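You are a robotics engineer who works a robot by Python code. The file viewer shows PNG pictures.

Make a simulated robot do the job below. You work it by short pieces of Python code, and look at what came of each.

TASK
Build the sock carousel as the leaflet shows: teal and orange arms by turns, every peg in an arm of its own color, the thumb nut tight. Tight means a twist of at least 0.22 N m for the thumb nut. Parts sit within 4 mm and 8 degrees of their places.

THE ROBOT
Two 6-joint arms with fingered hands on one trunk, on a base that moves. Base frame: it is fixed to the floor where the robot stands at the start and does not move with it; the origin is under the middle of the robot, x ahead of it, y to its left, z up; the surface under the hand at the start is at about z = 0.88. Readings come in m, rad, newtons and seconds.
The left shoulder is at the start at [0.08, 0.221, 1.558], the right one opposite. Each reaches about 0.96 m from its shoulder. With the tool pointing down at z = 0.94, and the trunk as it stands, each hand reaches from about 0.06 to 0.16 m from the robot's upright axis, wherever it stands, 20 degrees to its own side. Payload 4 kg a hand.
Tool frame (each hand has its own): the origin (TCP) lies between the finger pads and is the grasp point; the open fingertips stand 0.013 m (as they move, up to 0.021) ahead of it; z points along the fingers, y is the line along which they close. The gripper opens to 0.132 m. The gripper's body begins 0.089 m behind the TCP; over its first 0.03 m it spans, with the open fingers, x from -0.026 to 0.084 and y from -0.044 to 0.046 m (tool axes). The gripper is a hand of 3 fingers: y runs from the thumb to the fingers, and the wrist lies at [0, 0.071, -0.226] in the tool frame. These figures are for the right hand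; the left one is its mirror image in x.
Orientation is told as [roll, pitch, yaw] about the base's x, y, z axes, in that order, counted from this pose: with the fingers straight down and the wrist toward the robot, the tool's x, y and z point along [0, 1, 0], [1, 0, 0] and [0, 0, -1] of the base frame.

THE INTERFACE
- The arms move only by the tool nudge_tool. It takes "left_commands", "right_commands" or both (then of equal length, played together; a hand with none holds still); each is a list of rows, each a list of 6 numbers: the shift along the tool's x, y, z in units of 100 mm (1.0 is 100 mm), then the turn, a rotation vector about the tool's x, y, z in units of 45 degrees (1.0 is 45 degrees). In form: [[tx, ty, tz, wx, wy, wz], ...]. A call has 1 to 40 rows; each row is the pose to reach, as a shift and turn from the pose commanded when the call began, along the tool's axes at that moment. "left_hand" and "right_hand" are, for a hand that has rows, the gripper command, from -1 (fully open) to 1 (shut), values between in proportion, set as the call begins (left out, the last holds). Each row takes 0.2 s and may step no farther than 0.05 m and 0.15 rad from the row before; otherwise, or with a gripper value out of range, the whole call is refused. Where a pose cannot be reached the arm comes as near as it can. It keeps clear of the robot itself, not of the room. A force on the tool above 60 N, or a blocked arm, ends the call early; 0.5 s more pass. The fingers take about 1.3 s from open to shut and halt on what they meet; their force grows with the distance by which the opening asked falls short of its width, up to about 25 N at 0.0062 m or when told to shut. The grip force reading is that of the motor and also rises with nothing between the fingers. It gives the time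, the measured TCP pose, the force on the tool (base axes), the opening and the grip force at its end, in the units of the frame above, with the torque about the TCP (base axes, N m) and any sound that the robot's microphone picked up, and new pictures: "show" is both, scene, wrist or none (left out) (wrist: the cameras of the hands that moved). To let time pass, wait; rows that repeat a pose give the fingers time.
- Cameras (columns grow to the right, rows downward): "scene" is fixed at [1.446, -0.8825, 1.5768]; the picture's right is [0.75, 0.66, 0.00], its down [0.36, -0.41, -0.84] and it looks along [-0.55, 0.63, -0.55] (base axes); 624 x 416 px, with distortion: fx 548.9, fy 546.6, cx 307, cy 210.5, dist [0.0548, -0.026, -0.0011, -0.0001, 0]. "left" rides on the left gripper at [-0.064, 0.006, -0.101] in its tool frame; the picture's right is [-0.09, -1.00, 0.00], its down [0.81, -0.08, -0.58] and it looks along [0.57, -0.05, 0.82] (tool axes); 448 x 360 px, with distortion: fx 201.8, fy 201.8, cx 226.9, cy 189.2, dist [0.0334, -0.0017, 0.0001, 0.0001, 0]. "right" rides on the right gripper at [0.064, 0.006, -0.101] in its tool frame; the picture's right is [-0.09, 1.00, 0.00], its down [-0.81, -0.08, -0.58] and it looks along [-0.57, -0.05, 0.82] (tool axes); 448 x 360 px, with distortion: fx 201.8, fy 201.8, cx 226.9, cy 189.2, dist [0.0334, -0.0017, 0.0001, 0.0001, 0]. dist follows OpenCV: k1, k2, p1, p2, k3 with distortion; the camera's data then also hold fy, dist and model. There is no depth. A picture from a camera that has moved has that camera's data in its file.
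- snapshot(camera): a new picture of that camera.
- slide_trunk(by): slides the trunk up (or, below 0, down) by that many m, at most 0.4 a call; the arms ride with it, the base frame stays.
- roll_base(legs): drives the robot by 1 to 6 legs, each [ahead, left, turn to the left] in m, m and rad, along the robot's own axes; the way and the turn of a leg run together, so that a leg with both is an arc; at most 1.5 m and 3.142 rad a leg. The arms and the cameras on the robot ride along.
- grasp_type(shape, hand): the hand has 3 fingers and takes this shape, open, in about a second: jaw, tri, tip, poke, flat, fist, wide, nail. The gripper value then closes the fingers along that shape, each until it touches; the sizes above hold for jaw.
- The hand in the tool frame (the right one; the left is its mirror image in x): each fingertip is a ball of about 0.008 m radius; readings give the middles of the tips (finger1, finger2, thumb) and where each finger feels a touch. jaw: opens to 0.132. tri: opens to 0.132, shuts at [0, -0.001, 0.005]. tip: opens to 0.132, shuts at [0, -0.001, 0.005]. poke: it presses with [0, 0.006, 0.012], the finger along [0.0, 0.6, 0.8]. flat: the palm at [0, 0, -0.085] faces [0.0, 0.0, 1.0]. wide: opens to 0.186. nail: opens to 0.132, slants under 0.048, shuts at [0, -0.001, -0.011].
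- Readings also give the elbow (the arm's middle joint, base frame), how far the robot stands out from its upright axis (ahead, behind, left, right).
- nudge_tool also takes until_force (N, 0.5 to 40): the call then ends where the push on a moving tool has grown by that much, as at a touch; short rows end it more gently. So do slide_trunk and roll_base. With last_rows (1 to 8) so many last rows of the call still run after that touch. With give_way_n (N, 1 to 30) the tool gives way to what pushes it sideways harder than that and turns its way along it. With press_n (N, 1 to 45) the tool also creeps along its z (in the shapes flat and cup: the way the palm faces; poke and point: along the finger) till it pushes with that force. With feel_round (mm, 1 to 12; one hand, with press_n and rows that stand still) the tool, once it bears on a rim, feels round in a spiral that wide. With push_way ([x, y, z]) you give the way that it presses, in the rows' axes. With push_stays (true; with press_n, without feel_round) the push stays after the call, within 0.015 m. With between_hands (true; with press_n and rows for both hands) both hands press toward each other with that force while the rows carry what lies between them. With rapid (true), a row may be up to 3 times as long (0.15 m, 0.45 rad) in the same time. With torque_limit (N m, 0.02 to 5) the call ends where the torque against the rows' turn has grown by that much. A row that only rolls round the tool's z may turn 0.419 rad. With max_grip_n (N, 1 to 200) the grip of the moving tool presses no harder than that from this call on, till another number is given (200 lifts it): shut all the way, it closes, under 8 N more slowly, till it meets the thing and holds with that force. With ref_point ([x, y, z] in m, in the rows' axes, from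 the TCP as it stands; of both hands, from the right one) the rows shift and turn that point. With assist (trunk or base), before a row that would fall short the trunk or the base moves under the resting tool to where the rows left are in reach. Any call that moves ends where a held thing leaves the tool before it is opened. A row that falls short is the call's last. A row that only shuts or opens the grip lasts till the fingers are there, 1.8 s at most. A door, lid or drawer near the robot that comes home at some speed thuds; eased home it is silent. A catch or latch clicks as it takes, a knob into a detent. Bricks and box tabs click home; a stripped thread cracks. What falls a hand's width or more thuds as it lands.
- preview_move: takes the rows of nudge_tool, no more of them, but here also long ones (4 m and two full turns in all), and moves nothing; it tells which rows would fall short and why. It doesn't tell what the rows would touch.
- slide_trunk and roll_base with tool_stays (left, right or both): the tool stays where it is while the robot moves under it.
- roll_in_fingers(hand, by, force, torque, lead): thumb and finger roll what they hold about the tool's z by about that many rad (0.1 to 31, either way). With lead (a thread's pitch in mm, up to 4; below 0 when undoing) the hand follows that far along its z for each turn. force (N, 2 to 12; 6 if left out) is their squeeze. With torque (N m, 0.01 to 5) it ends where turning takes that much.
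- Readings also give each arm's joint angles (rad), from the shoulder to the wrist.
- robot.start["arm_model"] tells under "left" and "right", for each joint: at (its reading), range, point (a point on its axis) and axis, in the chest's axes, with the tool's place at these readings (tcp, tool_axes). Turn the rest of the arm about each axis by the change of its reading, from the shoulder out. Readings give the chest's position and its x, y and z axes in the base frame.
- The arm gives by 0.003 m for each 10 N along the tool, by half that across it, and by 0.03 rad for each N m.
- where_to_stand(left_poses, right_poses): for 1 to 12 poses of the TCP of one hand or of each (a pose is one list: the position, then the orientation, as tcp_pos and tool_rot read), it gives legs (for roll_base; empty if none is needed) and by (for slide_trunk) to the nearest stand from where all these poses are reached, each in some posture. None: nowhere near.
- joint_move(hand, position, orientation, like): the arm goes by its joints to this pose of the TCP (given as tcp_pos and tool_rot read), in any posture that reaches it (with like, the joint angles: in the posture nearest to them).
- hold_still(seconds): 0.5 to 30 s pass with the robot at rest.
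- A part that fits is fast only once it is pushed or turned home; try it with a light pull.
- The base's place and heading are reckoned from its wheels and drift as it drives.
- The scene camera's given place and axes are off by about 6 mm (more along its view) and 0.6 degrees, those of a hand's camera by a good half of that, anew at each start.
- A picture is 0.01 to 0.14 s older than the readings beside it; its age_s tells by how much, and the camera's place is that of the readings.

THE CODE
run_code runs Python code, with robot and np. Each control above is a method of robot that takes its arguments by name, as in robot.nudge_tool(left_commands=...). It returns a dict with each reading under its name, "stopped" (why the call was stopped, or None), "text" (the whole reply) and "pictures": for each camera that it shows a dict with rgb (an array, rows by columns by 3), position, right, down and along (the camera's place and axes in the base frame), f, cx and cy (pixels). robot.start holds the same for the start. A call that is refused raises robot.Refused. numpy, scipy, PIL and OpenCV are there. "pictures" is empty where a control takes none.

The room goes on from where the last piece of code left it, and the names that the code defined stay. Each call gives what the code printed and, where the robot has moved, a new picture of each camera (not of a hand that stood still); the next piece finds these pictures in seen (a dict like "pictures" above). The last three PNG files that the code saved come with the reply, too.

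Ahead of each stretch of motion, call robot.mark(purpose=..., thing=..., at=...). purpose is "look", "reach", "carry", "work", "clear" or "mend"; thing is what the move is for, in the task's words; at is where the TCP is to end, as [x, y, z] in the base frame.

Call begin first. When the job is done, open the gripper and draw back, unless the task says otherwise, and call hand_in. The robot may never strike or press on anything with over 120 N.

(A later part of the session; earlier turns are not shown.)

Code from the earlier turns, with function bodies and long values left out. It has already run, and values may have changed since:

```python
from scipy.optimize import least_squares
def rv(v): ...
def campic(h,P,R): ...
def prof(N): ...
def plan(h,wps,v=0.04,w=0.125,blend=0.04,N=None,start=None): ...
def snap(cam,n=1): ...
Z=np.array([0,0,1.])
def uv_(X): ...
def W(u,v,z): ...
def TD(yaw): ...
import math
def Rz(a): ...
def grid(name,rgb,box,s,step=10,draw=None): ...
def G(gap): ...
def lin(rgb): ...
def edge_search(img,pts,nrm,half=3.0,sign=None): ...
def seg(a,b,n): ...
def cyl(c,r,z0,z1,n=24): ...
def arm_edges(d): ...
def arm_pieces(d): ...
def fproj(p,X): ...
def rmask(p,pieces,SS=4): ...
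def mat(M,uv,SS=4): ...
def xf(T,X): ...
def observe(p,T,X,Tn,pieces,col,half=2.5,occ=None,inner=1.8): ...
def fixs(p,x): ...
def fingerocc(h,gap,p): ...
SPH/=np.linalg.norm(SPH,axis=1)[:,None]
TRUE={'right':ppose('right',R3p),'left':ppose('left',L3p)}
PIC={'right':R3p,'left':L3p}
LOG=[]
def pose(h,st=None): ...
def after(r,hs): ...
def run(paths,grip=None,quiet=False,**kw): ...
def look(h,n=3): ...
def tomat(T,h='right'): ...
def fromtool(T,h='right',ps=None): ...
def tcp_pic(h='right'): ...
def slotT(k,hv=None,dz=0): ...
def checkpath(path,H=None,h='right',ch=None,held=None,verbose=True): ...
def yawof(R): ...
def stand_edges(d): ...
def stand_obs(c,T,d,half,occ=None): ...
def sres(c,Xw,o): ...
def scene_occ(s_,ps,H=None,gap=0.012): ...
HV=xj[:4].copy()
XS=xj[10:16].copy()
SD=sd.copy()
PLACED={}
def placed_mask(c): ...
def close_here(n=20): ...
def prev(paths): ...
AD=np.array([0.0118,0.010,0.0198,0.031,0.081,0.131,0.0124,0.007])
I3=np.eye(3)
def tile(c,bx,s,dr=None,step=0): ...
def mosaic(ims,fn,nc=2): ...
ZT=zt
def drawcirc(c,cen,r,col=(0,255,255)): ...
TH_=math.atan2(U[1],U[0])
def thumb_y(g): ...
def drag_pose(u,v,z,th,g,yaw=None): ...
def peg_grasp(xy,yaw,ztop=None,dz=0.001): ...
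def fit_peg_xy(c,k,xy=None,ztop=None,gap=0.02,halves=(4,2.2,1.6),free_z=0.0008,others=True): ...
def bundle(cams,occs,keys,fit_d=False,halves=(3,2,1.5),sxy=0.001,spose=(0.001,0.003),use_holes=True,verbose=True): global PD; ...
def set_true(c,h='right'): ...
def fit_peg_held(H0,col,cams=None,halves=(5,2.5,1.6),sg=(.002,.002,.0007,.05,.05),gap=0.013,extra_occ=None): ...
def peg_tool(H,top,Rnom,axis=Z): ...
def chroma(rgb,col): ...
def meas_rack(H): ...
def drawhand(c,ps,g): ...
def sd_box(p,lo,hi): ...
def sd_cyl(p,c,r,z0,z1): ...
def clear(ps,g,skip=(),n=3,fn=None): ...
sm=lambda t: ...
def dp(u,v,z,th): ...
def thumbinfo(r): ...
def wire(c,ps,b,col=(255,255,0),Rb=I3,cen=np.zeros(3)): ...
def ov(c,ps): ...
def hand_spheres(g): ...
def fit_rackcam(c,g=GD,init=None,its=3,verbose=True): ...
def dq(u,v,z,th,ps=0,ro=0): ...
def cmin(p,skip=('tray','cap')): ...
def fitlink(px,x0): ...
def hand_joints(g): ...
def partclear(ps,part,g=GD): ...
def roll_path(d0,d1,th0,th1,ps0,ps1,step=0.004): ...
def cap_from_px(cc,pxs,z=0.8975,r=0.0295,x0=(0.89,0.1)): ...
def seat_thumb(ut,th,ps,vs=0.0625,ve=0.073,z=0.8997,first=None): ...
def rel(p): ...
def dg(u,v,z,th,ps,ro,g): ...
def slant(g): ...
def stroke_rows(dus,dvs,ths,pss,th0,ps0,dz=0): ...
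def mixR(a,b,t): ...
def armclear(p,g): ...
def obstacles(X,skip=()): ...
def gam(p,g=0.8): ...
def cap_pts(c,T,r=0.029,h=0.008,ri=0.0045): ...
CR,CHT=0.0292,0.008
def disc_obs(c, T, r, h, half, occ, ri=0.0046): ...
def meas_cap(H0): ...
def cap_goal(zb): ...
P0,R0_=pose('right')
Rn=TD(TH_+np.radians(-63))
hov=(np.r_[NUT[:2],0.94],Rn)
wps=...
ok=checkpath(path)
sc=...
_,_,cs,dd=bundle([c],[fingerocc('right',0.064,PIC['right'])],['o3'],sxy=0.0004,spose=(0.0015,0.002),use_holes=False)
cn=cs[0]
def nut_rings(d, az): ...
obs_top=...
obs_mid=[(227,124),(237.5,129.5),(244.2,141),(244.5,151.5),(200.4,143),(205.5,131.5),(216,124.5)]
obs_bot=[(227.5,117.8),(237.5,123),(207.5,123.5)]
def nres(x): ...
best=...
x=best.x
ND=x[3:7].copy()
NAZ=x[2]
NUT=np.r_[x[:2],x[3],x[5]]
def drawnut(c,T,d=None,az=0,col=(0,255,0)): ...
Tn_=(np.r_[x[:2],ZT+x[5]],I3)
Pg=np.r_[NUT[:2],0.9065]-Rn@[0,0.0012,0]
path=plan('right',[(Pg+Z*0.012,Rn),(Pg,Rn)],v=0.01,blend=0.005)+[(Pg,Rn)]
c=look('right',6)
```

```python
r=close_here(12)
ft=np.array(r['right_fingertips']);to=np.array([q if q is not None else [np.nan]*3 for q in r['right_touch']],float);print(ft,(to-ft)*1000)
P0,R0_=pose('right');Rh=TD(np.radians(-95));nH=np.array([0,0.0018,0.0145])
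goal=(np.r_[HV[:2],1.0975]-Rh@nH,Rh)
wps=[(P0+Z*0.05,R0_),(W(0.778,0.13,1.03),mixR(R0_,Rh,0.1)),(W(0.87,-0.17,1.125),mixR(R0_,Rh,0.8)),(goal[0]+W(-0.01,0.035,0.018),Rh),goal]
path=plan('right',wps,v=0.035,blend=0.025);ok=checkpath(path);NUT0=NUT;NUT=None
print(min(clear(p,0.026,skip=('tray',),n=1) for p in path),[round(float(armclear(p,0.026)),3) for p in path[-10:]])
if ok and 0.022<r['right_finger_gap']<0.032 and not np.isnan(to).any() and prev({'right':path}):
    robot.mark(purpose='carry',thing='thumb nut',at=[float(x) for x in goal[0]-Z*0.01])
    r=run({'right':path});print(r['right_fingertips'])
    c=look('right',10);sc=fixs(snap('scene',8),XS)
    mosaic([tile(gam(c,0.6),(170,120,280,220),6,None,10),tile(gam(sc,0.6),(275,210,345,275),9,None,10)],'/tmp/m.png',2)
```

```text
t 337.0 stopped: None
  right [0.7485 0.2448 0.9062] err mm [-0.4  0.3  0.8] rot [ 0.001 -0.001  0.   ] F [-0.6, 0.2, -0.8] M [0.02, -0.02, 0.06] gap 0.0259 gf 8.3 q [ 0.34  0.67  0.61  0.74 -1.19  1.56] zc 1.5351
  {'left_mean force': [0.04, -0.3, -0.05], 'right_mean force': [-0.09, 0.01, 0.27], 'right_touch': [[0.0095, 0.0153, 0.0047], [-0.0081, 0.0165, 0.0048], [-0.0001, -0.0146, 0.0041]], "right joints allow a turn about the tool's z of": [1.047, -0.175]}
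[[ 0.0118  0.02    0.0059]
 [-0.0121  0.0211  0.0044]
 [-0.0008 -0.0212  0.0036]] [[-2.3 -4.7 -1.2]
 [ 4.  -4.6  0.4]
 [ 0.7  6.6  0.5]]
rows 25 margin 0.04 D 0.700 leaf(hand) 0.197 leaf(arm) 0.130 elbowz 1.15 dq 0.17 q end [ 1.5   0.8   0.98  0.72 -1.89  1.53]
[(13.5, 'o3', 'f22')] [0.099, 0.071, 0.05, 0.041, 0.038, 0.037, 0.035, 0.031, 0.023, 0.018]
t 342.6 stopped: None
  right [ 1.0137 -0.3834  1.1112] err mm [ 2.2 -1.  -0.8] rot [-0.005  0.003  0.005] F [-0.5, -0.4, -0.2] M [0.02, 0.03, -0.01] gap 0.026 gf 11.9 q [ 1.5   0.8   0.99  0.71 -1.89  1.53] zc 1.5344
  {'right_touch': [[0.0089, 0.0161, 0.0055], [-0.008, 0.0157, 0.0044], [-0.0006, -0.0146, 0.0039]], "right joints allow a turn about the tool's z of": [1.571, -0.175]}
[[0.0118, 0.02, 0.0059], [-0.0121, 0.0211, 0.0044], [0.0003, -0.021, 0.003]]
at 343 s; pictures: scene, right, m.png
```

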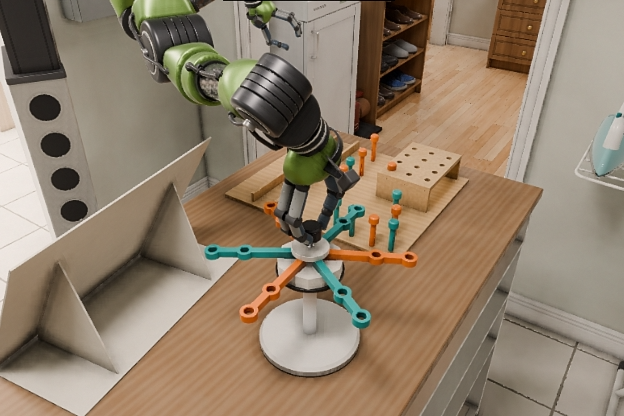

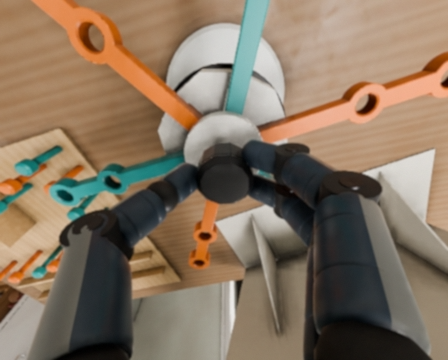

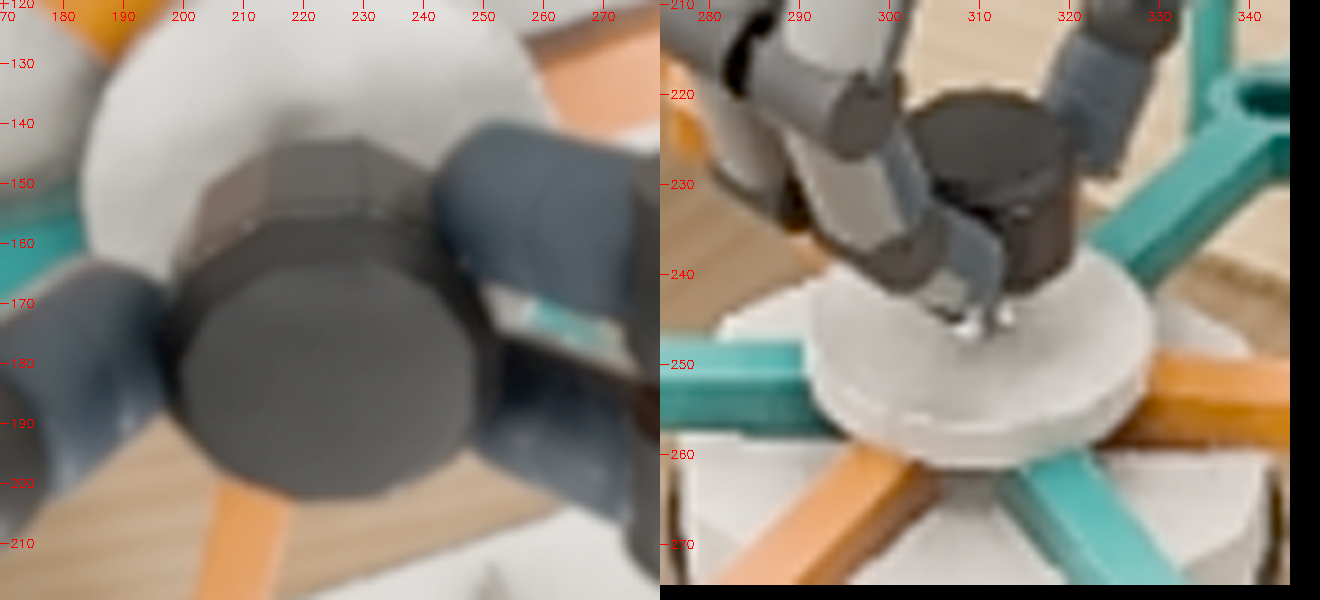

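```python
FLIP=np.diag([1.,-1,-1])
def nut_edges(d):
    R=nut_rings(d,0);E=[seg(g[i],g[(i+1)%12],3) for g in R for i in range(12)]+[seg(R[1][i],R[2][i],3) for i in range(12)]
    return np.concatenate([e[0] for e in E]),np.concatenate([e[1] for e in E])
def nut_hull(d):return np.concatenate(nut_rings(d,0))
def nut_obs(c,T,d,half,occ):
    X,Tn=nut_edges(d);Xw=xf(T,X);uv=fproj(c,Xw);tt=fproj(c,Xw+Tn@T[1].T*1e-4)-uv;tt/=np.linalg.norm(tt,axis=1)[:,None]+1e-12;n=np.c_[-tt[:,1],tt[:,0]]
    M=rmask(c,[xf(T,nut_hull(d))]);a=mat(M,uv+0.6*n);b=mat(M,uv-0.6*n);n[a]*=-1;ok=(a!=b)
    if occ is not None:ok&=~mat(occ,uv)&~mat(occ,uv+2.5*n)
    i=np.where(ok)[0];off,g=edge_search(lin(c['rgb']).mean(-1,keepdims=True),uv[i],n[i],half,1);gd=(g>0.04)&(np.abs(off)<half-0.2)
    return i[gd],(uv[i]+off[:,None]*n[i])[gd],n[i][gd]
ARMX=np.zeros((6,4))
def meas_nut(H0,gap=0.026,capz=1.0795,pic=True):
    global ARMX
    look('right',8);sp=fixs(snap('scene',8),XS);ps0=pose('right');tc=tcp_pic();Xs=stand_edges(SD)[0];fo=fingerocc('right',gap,PIC['right']);X,Tn=arm_edges(AD);pcs=arm_pieces(AD)
    def un(x):
        ps=(ps0[0]+x[:3],rv(x[3:6])@ps0[1]);c=campic('right',*ps);c['rgb']=tc['rgb']
        return ps,c,(H0[0]+x[6:9],rv([x[9],x[10],x[38]])@H0[1]),(HV[:3]+[x[11],x[12],0],Rz(HV[3]+x[13]))
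    def AT(x,k):
        hv=HV+[x[11],x[12],0,x[13]];T=slotT(k,hv,0.0015);d=x[14+4*k:18+4*k];return T[0]+T[1]@[d[0],0,d[1]],T[1]@rv([0,0.035+d[2],d[3]])
    CT=lambda x:(np.r_[HV[:2]+x[11:13]+x[39:41],capz+x[41]],I3)
    x=np.zeros(45);sg=np.r_[[.0015]*3,[.002]*3,.002,.002,.001,.03,.03,.0005,.0005,.01,[.0004,.001,.02,.01]*6,.1,.0007,.0007,.002,.0003,.0003,.001]
    nd=lambda x:ND+[x[42],x[43],x[44],0]
    for it in range(4):
        ps,c,Hn,Th=un(x);Tc=fromtool(Hn,ps=ps);hf=4 if it<2 else 1.8
        nm=rmask(tc,[xf(Hn,nut_hull(nd(x))*1.03)]);ns=rmask(sp,[xf(Tc,nut_hull(nd(x))*1.05)]);cp=[xf(CT(x),cyl([0,0],CR+0.001,-CHT,0,40))]
        ho=fo|nm|rmask(c,cp);sh=rmask(sp,[xf(ps,SPH*s_[3]*1.1+s_[:3]) for s_ in hand_spheres(gap)[0]]);so=scene_occ(sp,ps)|ns|rmask(sp,cp)
        O=[nut_obs(tc,Hn,nd(x),min(hf,3),fo),nut_obs(sp,Tc,nd(x),2,sh),stand_obs(c,Th,SD,hf,ho|placed_mask(c)),stand_obs(sp,Th,SD,2,so|placed_mask(sp))]
        OC=[tuple(v[:-16] if 0 else v for v in o) for o in (disc_obs(c,CT(x),CR,CHT,min(hf,3),fo|nm),disc_obs(sp,CT(x),CR,CHT,2,sh|ns))]
        OC=[tuple(v[np.linalg.norm(o[0][:,:2],axis=1)>0.02] for v in o) for o in OC]
        OA=[(k,observe(c,AT(x,k),X,Tn,pcs,PLACED[k],hf,ho),observe(sp,AT(x,k),X,Tn,pcs,PLACED[k],2,so,1.3)) for k in range(6)]
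        def f(x):
            ps,c,Hn,Th=un(x);Xn=nut_edges(nd(x))[0];dr=lambda cam,T,o:((fproj(cam,xf(T,o[0]))-o[1])*o[2]).sum(1) if len(o[0]) else np.zeros(0)
            r=[sres(tc,xf(Hn,Xn),O[0]),sres(sp,xf(fromtool(Hn,ps=ps),Xn),O[1]),sres(c,xf(Th,Xs),O[2]),sres(sp,xf(Th,Xs),O[3]),dr(c,CT(x),OC[0]),dr(sp,CT(x),OC[1])]
            for k,a,b in OA:Xa=xf(AT(x,k),X);r+=[sres(c,Xa,a),sres(sp,Xa,b)]
            r=np.concatenate(r)/0.4;return np.r_[np.sign(r)*np.sqrt(2*(np.sqrt(1+r*r)-1)),x/sg]
        s=least_squares(f,x,x_scale=0.001,max_nfev=8);x=s.x
    ps,c,Hn,Th=un(x);TRUE['right']=ps;Tc=fromtool(Hn,ps=ps);ARMX=x[14:38].reshape(6,4)
    print('n',[len(o[0]) for o in O+OC],'res %.2f'%(np.median(np.abs(s.fun))*0.4),'dtool',(x[:6]*1000).round(1),'H',(Hn[0]*1000).round(1),Hn[1][:,2].round(3),'turn %.3f'%x[38],'hub',(x[11:14]*1000).round(1),'cap',(x[39:41]*1000).round(1),round(capz+x[41],4),'nd',nd(x).round(4))
    print('arms dz,droop',(ARMX[:,1]*1000+1.5).round(1),np.degrees(ARMX[:,2]+0.035).round(1))
    bot=xf(Tc,np.array([0,0,-nd(x)[2]]));print('nut bottom - hub mm',((bot-Th[0])*1000).round(2),'top z',Tc[0][2].round(4),'axis',Tc[1][:,2].round(3))
    if pic:mosaic([tile(gam(c,0.6),(170,100,280,220),6,drawnut(tc,Hn,nd(x))+drawcirc(c,CT(x)[0],CR)),tile(gam(sp,0.6),(275,210,345,275),9,drawnut(sp,Tc,nd(x))+drawcirc(sp,CT(x)[0],CR))],'/tmp/m.png',2)
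    return Hn,Th,nd(x)
H0=(np.array([-0.0006,0.001,-0.006]),Rn.T@Rz(NAZ))
Hn,Th,nd_=meas_nut(H0)
```

```text
n [34, 17, 47, 42, 23, 42] res 0.16 dtool [-0.5  0.3 -0.2  1.5 -1.   1.9] H [-1.1  1.2 -6.6] [ 0.006 -0.006 -1.   ] turn -0.031 hub [ 0.1 -0.1 -1.3] cap [-0.3  0.2] 1.0787 nd [0.0169 0.0136 0.022  0.0044]
arms dz,droop [3.  1.8 1.8 2.  1.3 1.7] [3.  2.1 2.  1.9 1.7 1.8]
nut bottom - hub mm [ 0.39 -0.18 38.61] top z 1.1176 axis [0.009 0.009 1.   ]
at 343 s; pictures: m.png
```

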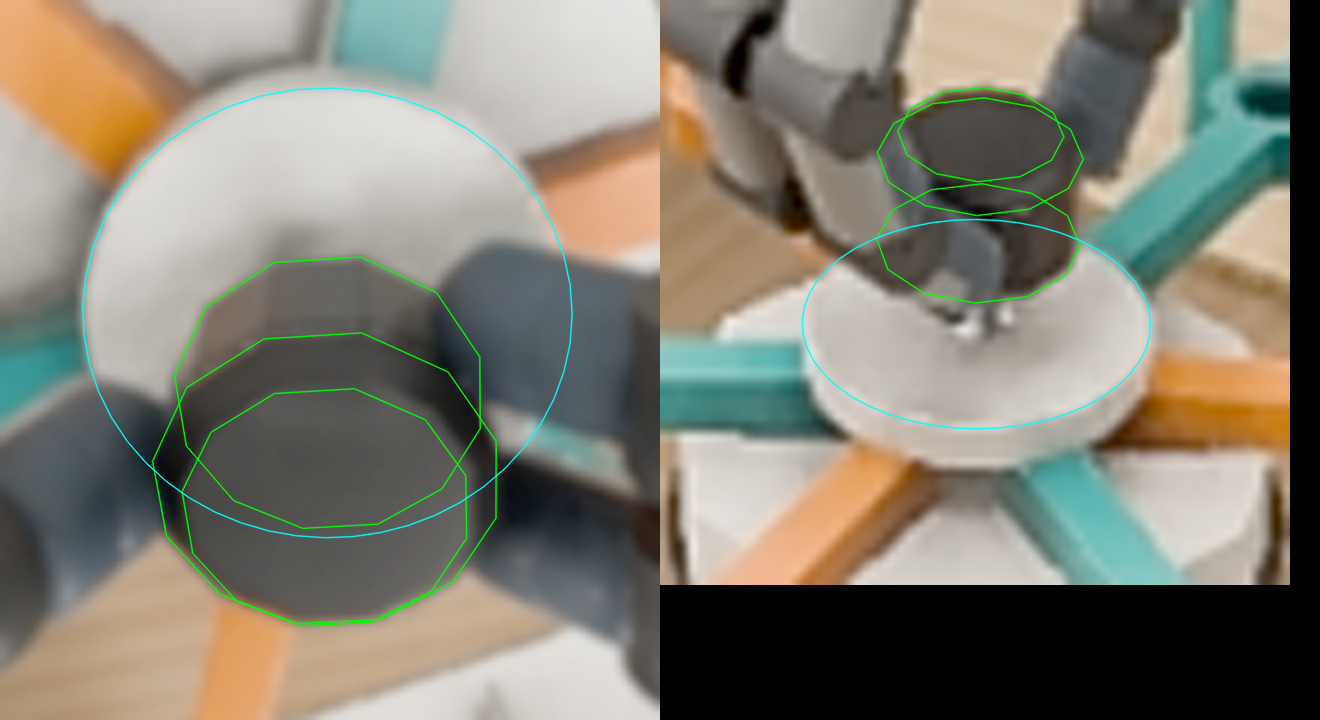

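```python
ND=nd_.copy()
P0,R0_=pose('right');Tc=fromtool(Hn);bot_t=xf(Hn,np.array([0,0,-ND[2]]))
ax=Tc[1][:,2];R1=rv(0.6*np.cross(ax,Z))@R0_;P1=np.r_[Th[0][:2],xf(Tc,np.array([0,0,-ND[2]]))[2]]-R1@bot_t
path=[(P1-Z*d,R1) for d in (0.001,0.003,0.005,0.007,0.009,0.011,0.013,0.015)]
r=run({'right':path},until_force=3)
Hn,Th,nd_=meas_nut(Hn)
```

```text
t 344.5 stopped: stopped in row 7 (right hand): the force on the tool changed by as much as was asked; the commanded pose now lies on the row's line, as far along as the tool got
  right [ 1.0139 -0.3832  1.1027] err mm [ 1.2 -0.1  6.7] rot [-0.001  0.001 -0.003] F [-1.9, -1.5, -0.9] M [0.0, 0.02, 0.01] gap 0.026 gf 11.8 q [ 1.5   0.8   0.98  0.72 -1.88  1.52] zc 1.5344
  {'right_touch': [[0.0088, 0.0154, 0.0049], [-0.0093, 0.0159, 0.0049], [0.0004, -0.015, 0.0034]], "right joints allow a turn about the tool's z of": [1.571, -0.349], 'stopped in row 7 (right hand)': "the force on the tool changed by as much as was asked; the commanded pose now lies on the row's line, as far along as the tool got"}
n [26, 16, 44, 43, 19, 39] res 0.17 dtool [-0.9  0.9  0.2  0.4 -0.3  2.3] H [-0.8  1.  -6.8] [ 0.033 -0.036 -0.999] turn -0.044 hub [ 0.1 -0.  -1.1] cap [-0.2  0.2] 1.0788 nd [0.0167 0.0133 0.0223 0.0044]
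arms dz,droop [3.1 1.6 1.4 2.  1.2 1.6] [3.  2.  1.8 1.9 1.7 1.7]
nut bottom - hub mm [-0.05  0.31 30.48] top z 1.1097 axis [0.033 0.033 0.999]
at 345 s; pictures: scene, right, m.png
```

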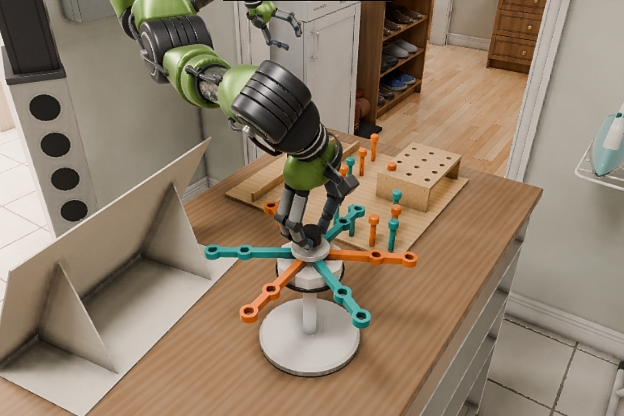

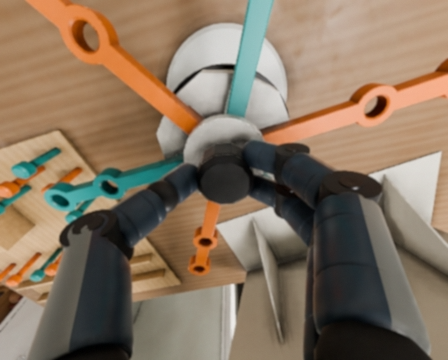

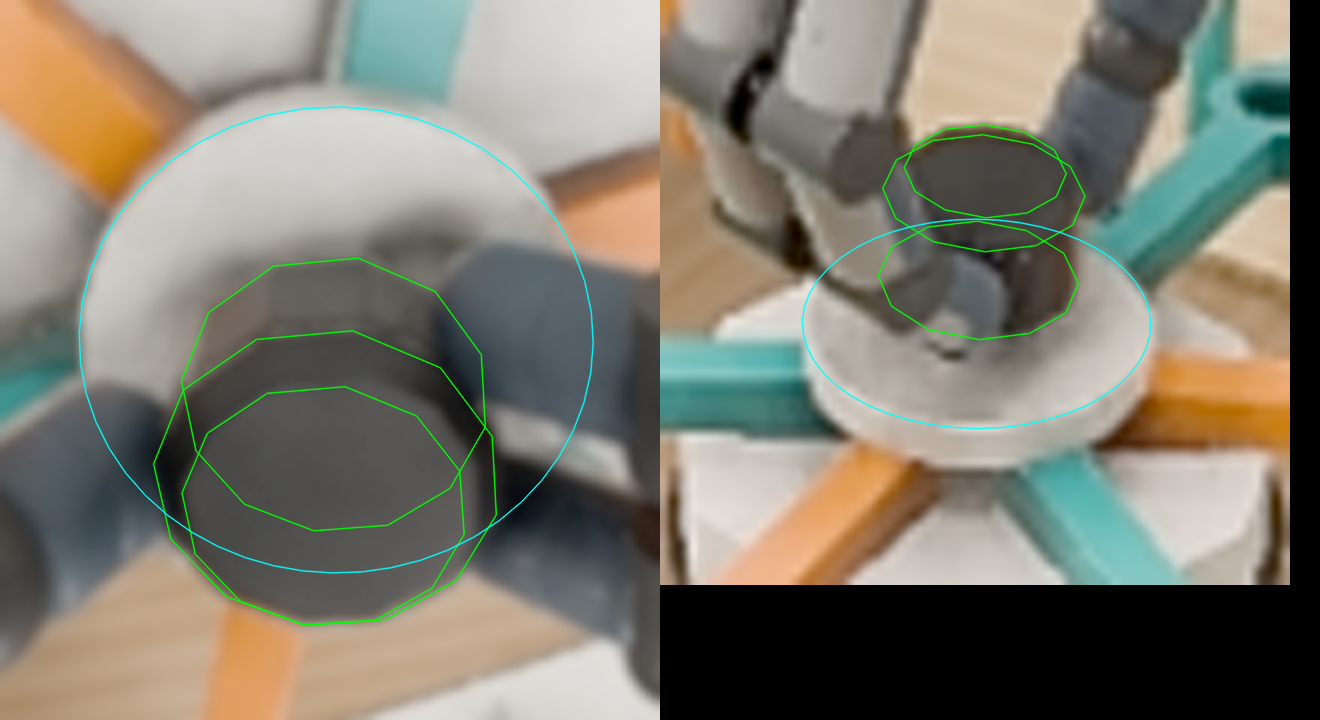

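```python
def turn_rows(ang,step=0.14,cen=None,shift=(0,0,0),dz=0):
    P0,R0_=pose('right');cen=np.r_[(Th[0] if cen is None else cen)[:2],P0[2]];N=int(np.ceil(abs(ang)/step*1.1));s=np.cumsum(prof(N));s=s/s[-1]
    if np.abs(np.diff(np.r_[0,s])*ang).max()>0.148:N+=1;s=np.cumsum(prof(N));s=s/s[-1]
    return [(cen+Rz(-ang*k)@(P0+np.array(shift)*min(1,3*k)-cen)-Z*dz*k,Rz(-ang*k)@R0_) for k in s]
path=turn_rows(np.radians(82),shift=(-0.0003,-0.0002,0));checkpath(path)
robot.mark(purpose='work',thing='thumb nut',at=[float(x) for x in path[-1][0]])
z0=pose('right')[0][2]
r=run({'right':path},press_n=4,torque_limit=0.2);print('sank mm',(z0-pose('right')[0][2])*1000,r['right_fingertips'])
Hn=(np.array([-0.0011,0.0012,-0.0066]),Rn.T@Rz(NAZ+0.03));Hn2,Th,nd_=meas_nut(Hn)
```

```text
rows 12 margin 0.16 D 0.668 leaf(hand) 0.190 leaf(arm) 0.119 elbowz 1.23 dq 0.14 q end [ 1.43  0.55  1.41  0.21 -1.29  2.84]
t 347.4 stopped: None
  right [ 1.0129 -0.3847  1.0968] err mm [-0.5  0.5 -6.1] rot [ 0.001 -0.004  0.002] F [-3.8, -1.1, 3.3] M [-0.05, 0.05, 0.02] gap 0.0264 gf 12.4 q [ 1.43  0.54  1.4   0.21 -1.27  2.84] zc 1.5346
  {'right_touch': [[0.0089, 0.0159, 0.0049], [-0.009, 0.0168, 0.005], [-0.0006, -0.0136, 0.0042]], "right joints allow a turn about the tool's z of": [0.0, -1.745]}
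sank mm 6.053628152595358 [[0.0118, 0.02, 0.0059], [-0.0121, 0.0211, 0.0044], [0.0001, -0.0209, 0.0037]]
n [32, 23, 47, 43, 19, 29] res 0.17 dtool [ 0.7  0.2  0.1 -0.5 -2.7 -1.2] H [-1.   2.  -7.5] [-0.    -0.008 -1.   ] turn -0.021 hub [ 0.  -0.1  3.5] cap [0.1 0.3] 1.0788 nd [0.017  0.0136 0.0217 0.0044]
arms dz,droop [2.5 3.4 1.9 2.1 1.7 1.5] [2.4 3.3 1.8 1.8 1.8 1.8]
nut bottom - hub mm [ 0.16  0.6  25.71] top z 1.1044 axis [-0.001  0.003  1.   ]
at 347 s; pictures: scene, right, m.png
```

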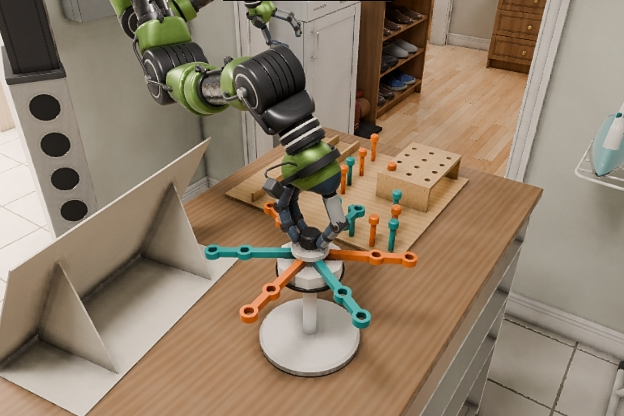

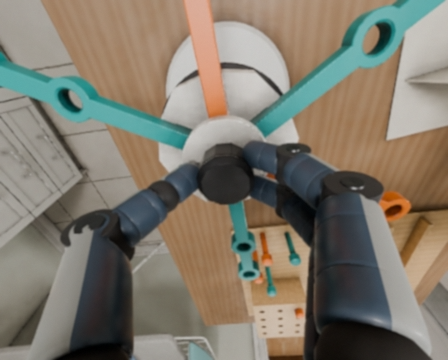

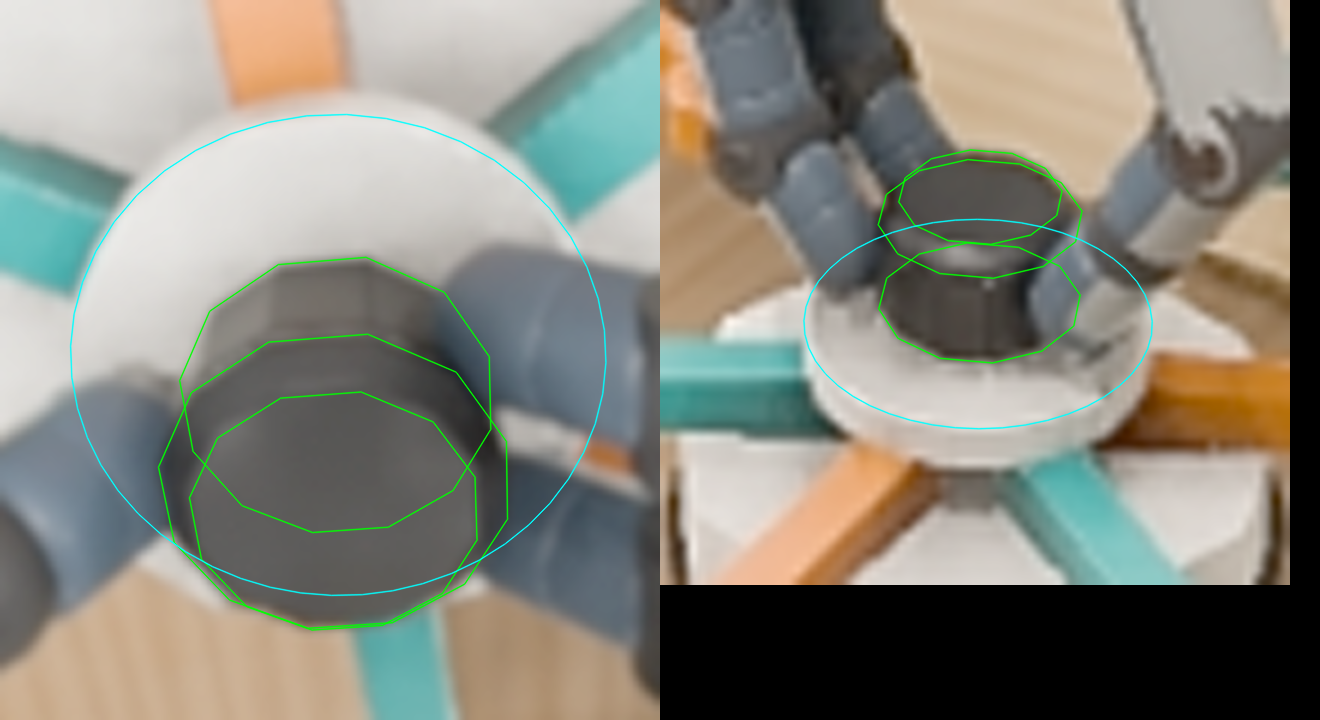

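```python
r=robot.grasp_type(shape='tip',hand='right');after(r,['right']);print(r['text'][:1500])
```

```text
clock: 348.3
left_tcp_pos: [0.2671, 0.3833, 1.0796]
left_tool_rot: [0.18, -0.856, 0.402]
left_ft_force: [-0.1, -0.2, -0.1]
left_moment: [-0.01, 0.01, 0.0]
left_finger_gap: 0.0456
left_gripper_force: 0.1
left_shape: jaw
left_fingertips: [[-0.012, 0.0301, 0.0044], [0.0124, 0.0302, 0.0044], [-0.0003, -0.0325, 0.0043]]
left_joint angles: [-0.042, 0.145, 0.0, 1.861, -0.002, -1.803, -0.607]
left_elbow: [0.0337, 0.0022, 1.167]
right_tcp_pos: [1.0145, -0.3833, 1.0942]
right_tool_rot: [0.0, 0.003, -3.082]
right_ft_force: [0.2, -0.3, -0.3]
right_moment: [0.0, -0.04, 0.01]
right_finger_gap: 0.1303
right_gripper_force: 0.0
right_shape: tip
right_fingertips: [[0.0115, 0.0713, 0.0062], [-0.0122, 0.0715, 0.0068], [-0.0002, -0.0728, 0.0052]]
right_joint angles: [1.429, 0.538, 0.0, 1.405, 0.209, -1.269, 2.838]
right_elbow: [0.6198, -0.3048, 1.2352]
trunk travel left (down, up): [-0.787, 0.053]
robot x, y, heading: [0.1656, -0.2391, 1.179]
stands out: [0.651, 0.29, 0.292, 0.919]
chest position: [0.1698, -0.2378, 1.5347]
chest axes: [[0.3828, 0.9238, -0.0017], [-0.9238, 0.3828, 0.0019], [0.0024, 0.0009, 1.0]]
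at 348 s; pictures: scene, right
```

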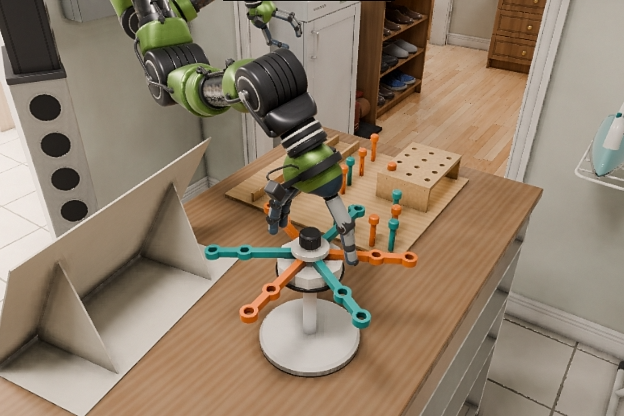

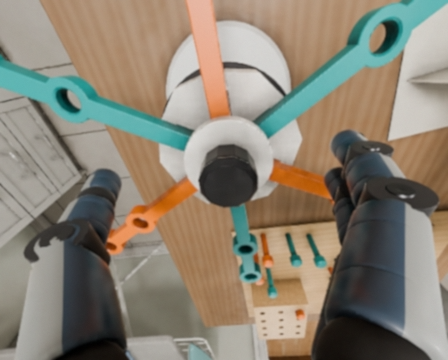

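```python
def nut_inhand(ztop,az):
    P,R=pose('right');return R.T@(np.r_[HV[:2],ztop]-P),R.T@Rz(az)
NAZW=NAZ+0.05+np.radians(-95-(-55.8)-82)
Hn2,Th,nd_=meas_nut(nut_inhand(1.1044,NAZW),gap=0.13)
Tn_w=fromtool(Hn2);NAZW=math.atan2(Tn_w[1][1,0],Tn_w[1][0,0]);print('az',np.degrees(NAZW)%30,Tn_w[0])
P0,R0_=pose('right');Rb=TD(np.radians(-122));goal=(np.r_[Th[0][:2],1.0965]-Rb@[0,-0.0005,0],Rb)
path=plan('right',[goal],w=0.135);checkpath(path)
r=run({'right':path},grip={'right':G(0.044)});print(r['right_fingertips'])
```

```text
n [48, 54, 58, 43, 29, 42] res 0.17 dtool [-0.4 -0.3  0.3 -1.1 -2.9  0.2] H [ -0.5   3.4 -10.9] [-0.003 -0.019 -1.   ] turn -0.026 hub [ 0.  -0.2  3.5] cap [-0.1  0.6] 1.0784 nd [0.0168 0.0133 0.0221 0.0044]
arms dz,droop [2.4 4.  2.6 2.5 1.7 1.8] [2.3 3.4 1.5 2.1 1.7 1.9]
nut bottom - hub mm [-0.21  0.5  25.84] top z 1.105 axis [0.013 0.008 1.   ]
az 19.216656727202633 [ 1.0114 -0.3837  1.105 ]
rows 9 margin 0.22 D 0.642 leaf(hand) 0.189 leaf(arm) 0.117 elbowz 1.23 dq 0.14 q end [ 1.51  0.68  1.16  0.68 -1.63  1.92]
t 350.5 stopped: None
  right [ 1.0106 -0.385   1.0969] err mm [-0.5 -0.1  0.4] rot [ 0.     0.005 -0.003] F [0.6, 0.0, 0.0] M [0.03, -0.01, -0.01] gap 0.0428 gf 0.1 q [ 1.51  0.68  1.18  0.68 -1.65  1.93] zc 1.5348
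  {"right joints allow a turn about the tool's z of": [1.047, -0.698]}
[[0.0127, 0.0288, 0.0047], [-0.0119, 0.0301, 0.0062], [0.0001, -0.0309, 0.004]]
at 351 s; pictures: scene, right, m.png
```

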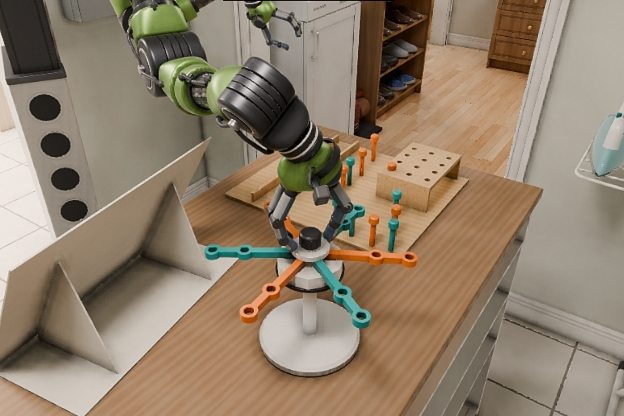

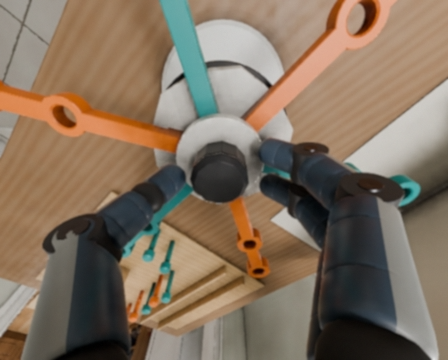

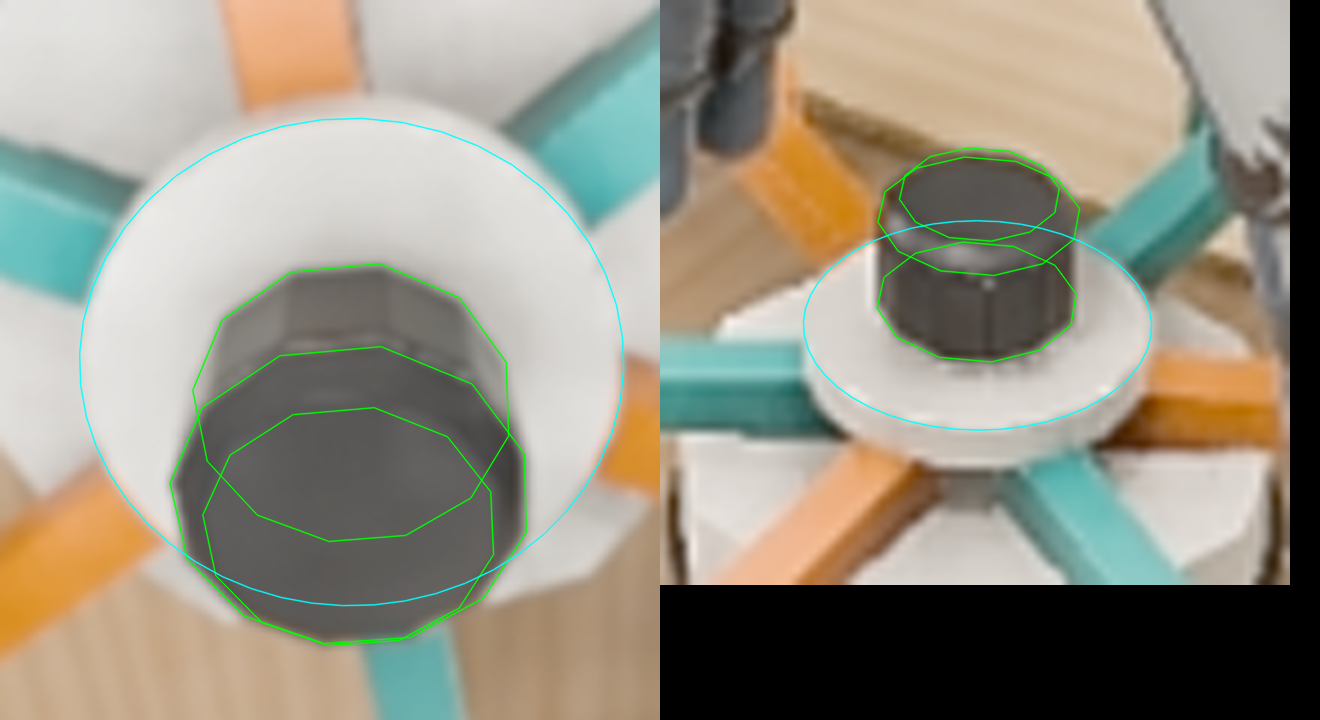

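```python
r=robot.roll_in_fingers(hand='right',by=6.28,force=7,torque=0.12,lead=1.25);after(r,['right'])
print({k:v for k,v in r.items() if k not in robot.start and k!='pictures'},r['stopped'],r['clock'],pose('right')[0],r['right_tool_rot'],r['right_ft_force'],r['right_moment'],r['right_finger_gap'],r['right_fingertips'])
Hn2,Th,nd_=meas_nut(nut_inhand(1.1035,NAZW),gap=r['right_finger_gap'])
```

```text
{'left_mean force': [0.08, 0.22, -0.09], 'right_mean force': [-0.09, 0.15, -0.65], 'fingers rolled': 6.283, 'strokes': 7} None 401.3 [ 1.0118 -0.3836  1.0949] [-0.012, -0.017, -2.132] [0.6, -1.1, 0.5] [-0.04, 0.0, 0.0] 0.0368 [[0.0117, 0.0266, 0.0054], [-0.0128, 0.0262, 0.0055], [0.0002, -0.0266, 0.004]]
n [39, 41, 45, 41, 19, 30] res 0.19 dtool [ 0.  -0.2  0.6 -0.4 -0.1  0.6] H [-0.   0.4 -8.1] [ 0.015  0.017 -1.   ] turn -0.012 hub [ 0.2 -0.1 -1.5] cap [-0.2  0.4] 1.0785 nd [0.0169 0.0134 0.0219 0.0044]
arms dz,droop [3.1 1.  2.  2.1 1.2 1.4] [2.5 1.8 1.5 1.9 1.6 1.8]
nut bottom - hub mm [-0.22  0.47 24.72] top z 1.1036 axis [ 0.021 -0.016  1.   ]
at 401 s; pictures: scene, right, m.png
```

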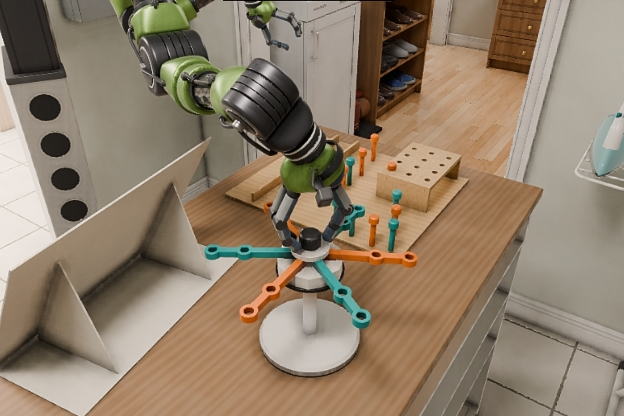

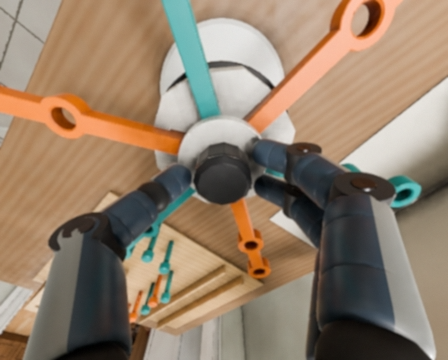

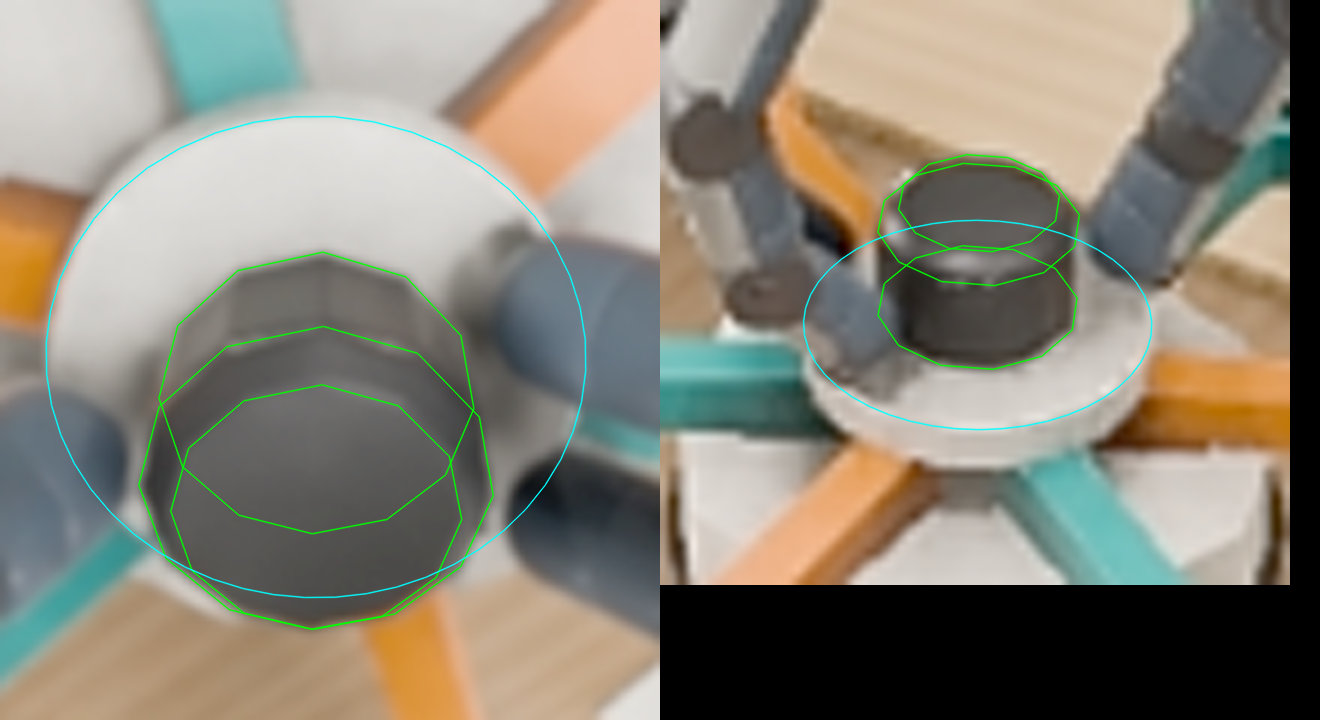

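```python
r=robot.roll_in_fingers(hand='right',by=25.1,force=9,torque=0.15,lead=0.6);after(r,['right'])
print({k:v for k,v in r.items() if k not in robot.start and k!='pictures'},r['stopped'],r['clock'],pose('right')[0],r['right_tool_rot'],r['right_ft_force'],r['right_moment'],r['right_finger_gap'],r['right_fingertips'])
Hn2,Th,nd_=meas_nut(nut_inhand(1.0995,NAZW),gap=r['right_finger_gap'],capz=1.077)
```

```text
{'left_mean force': [-0.12, -0.22, -0.08], 'right_mean force': [-0.11, -0.3, 0.24], 'right_touch': [None, [-0.0109, 0.0237, 0.015], None], 'fingers rolled': 9.076, 'strokes': 9} None 467.1 [ 1.0119 -0.385   1.0922] [0.004, -0.018, -2.818] [-0.3, 0.1, 0.7] [0.0, 0.01, 0.01] 0.036 [[0.0121, 0.0236, 0.0057], [-0.012, 0.025, 0.0049], [0.0002, -0.0269, 0.0024]]
n [49, 33, 48, 42, 15, 25] res 0.18 dtool [-0.8  1.2  0.4  0.1 -2.5  1.2] H [-0.1  0.  -9. ] [ 0.008  0.014 -1.   ] turn 0.133 hub [-0.1 -0.2  5. ] cap [-0.7  0.3] 1.0786 nd [0.017  0.0135 0.022  0.0044]
arms dz,droop [2.  4.1 1.5 2.5 1.2 1.7] [2.2 3.6 2.  2.  1.4 1.8]
nut bottom - hub mm [-0.17  0.73 22.66] top z 1.1016 axis [0.001 0.    1.   ]
at 467 s; pictures: scene, right, m.png
```

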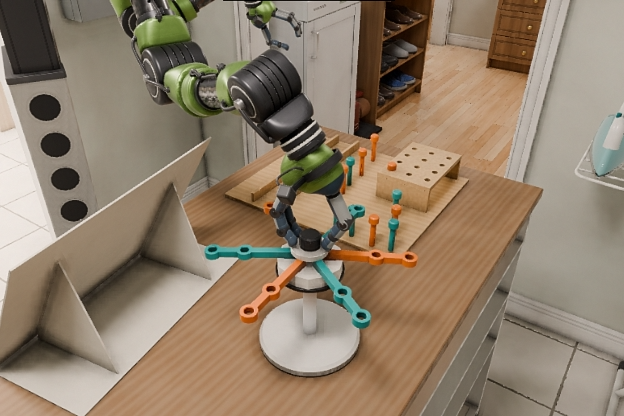

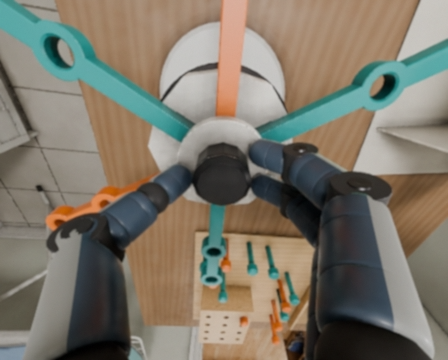

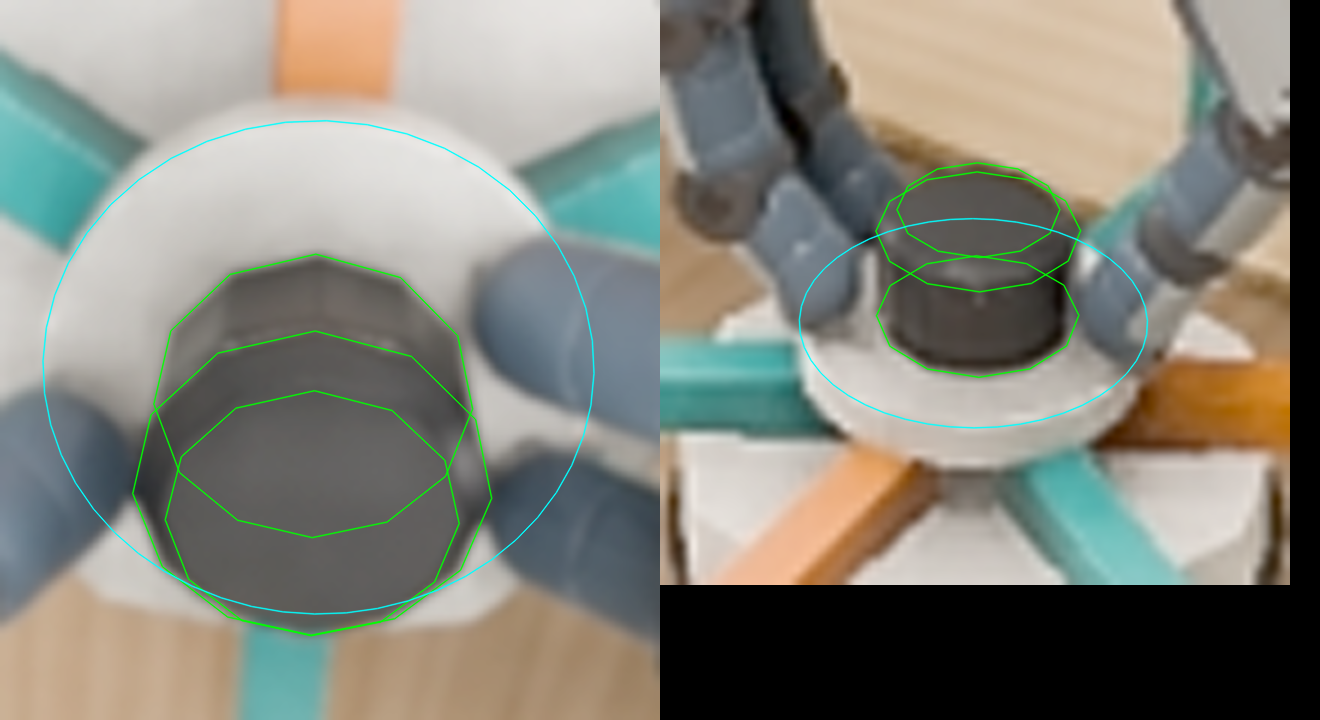

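```python
def roll_list(ang,step):
    N=int(np.ceil(abs(ang)/step))+1;w=np.r_[0.5,np.ones(N-2),0.5] if N>2 else np.ones(N);return np.cumsum(w)/w.sum()*ang
def rollcall(ang,step,grip,pre=1,**kw):
    rows=[[0.]*6]*pre+[[0,0,0,0,0,float(a/(np.pi/4))] for a in roll_list(ang,step)]
    r=after(robot.nudge_tool(right_commands=rows,right_hand=grip,**kw),['right']);LOG.append({k:v for k,v in r.items() if k!='pictures'})
    P,R=pose('right');print('t',r['clock'],'yaw %.0f'%(np.degrees(yawof(R))%360-360),((P-np.r_[HV[:2],1.09])*1000).round(1),'F',r['right_ft_force'],'M',r['right_moment'],'gap',r['right_finger_gap'],'gf',r['right_gripper_force'],(r['stopped'] or '')[:90],r.get('heard',''));return r
def recentre(z,yaw_to,gap=0.042):
    P0,R0_=pose('right');y0=yawof(R0_);R1=TD(y0);P1=np.r_[Th[0][:2],z];ang=(yaw_to-y0+np.pi)%(2*np.pi)-np.pi
    path=[(P0,R0_),(P1,R1)]+[(P1,R1@Rz(-a)) for a in roll_list(ang,0.3)]
    return run({'right':path},grip={'right':G(gap)})
r=recentre(1.0955,np.radians(-88))
Tn_w=None
def nut_check(ztop,capz,gap):
    best=None
    # coarse search of the facet phase first
    c=look('right',3);fo=fingerocc('right',gap,PIC['right']);tc=tcp_pic()
    for a in np.radians(np.arange(0,30,5)):
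        H=nut_inhand(ztop,a);o=nut_obs(tc,H,ND,3,fo);X=nut_edges(ND)[0]
        s=least_squares(lambda d:sres(tc,xf((H[0]+d,H[1]),X),o),np.zeros(3),x_scale=0.001);k=np.mean(np.abs(s.fun))
        if best is None or k<best[0]:best=(k,a)
    return meas_nut(nut_inhand(ztop,best[1]),gap=gap,capz=capz)
Hn2,Th,nd_=nut_check(1.1016,1.0786,0.042)
```

```text
t 469.5 stopped: None
  right [ 1.0112 -0.3853  1.0939] err mm [-0.1 -0.9 -1.6] rot [ 0.001 -0.    -0.001] F [0.2, -0.5, 0.4] M [0.04, 0.01, 0.0] gap 0.0417 gf 0.0 q [ 1.5   0.82  0.91  0.7  -1.92  1.39] zc 1.5349
  {"right joints allow a turn about the tool's z of": [1.571, -0.175]}
n [43, 18, 48, 41, 21, 32] res 0.17 dtool [-0.6  0.5  0.8  1.7 -2.3  3.6] H [ 0.5 -0.7 -7.5] [-0.003 -0.013 -1.   ] turn -0.024 hub [ 0.1 -0.3 -0.1] cap [-0.8 -0. ] 1.0786 nd [0.0166 0.0133 0.0228 0.0044]
arms dz,droop [2.6 1.6 1.4 2.2 1.5 1.9] [2.6 2.1 2.1 1.7 1.8 1.8]
nut bottom - hub mm [-0.22  0.09 22.38] top z 1.1022 axis [-0.006  0.011  1.   ]
at 470 s; pictures: scene, right, m.png
```

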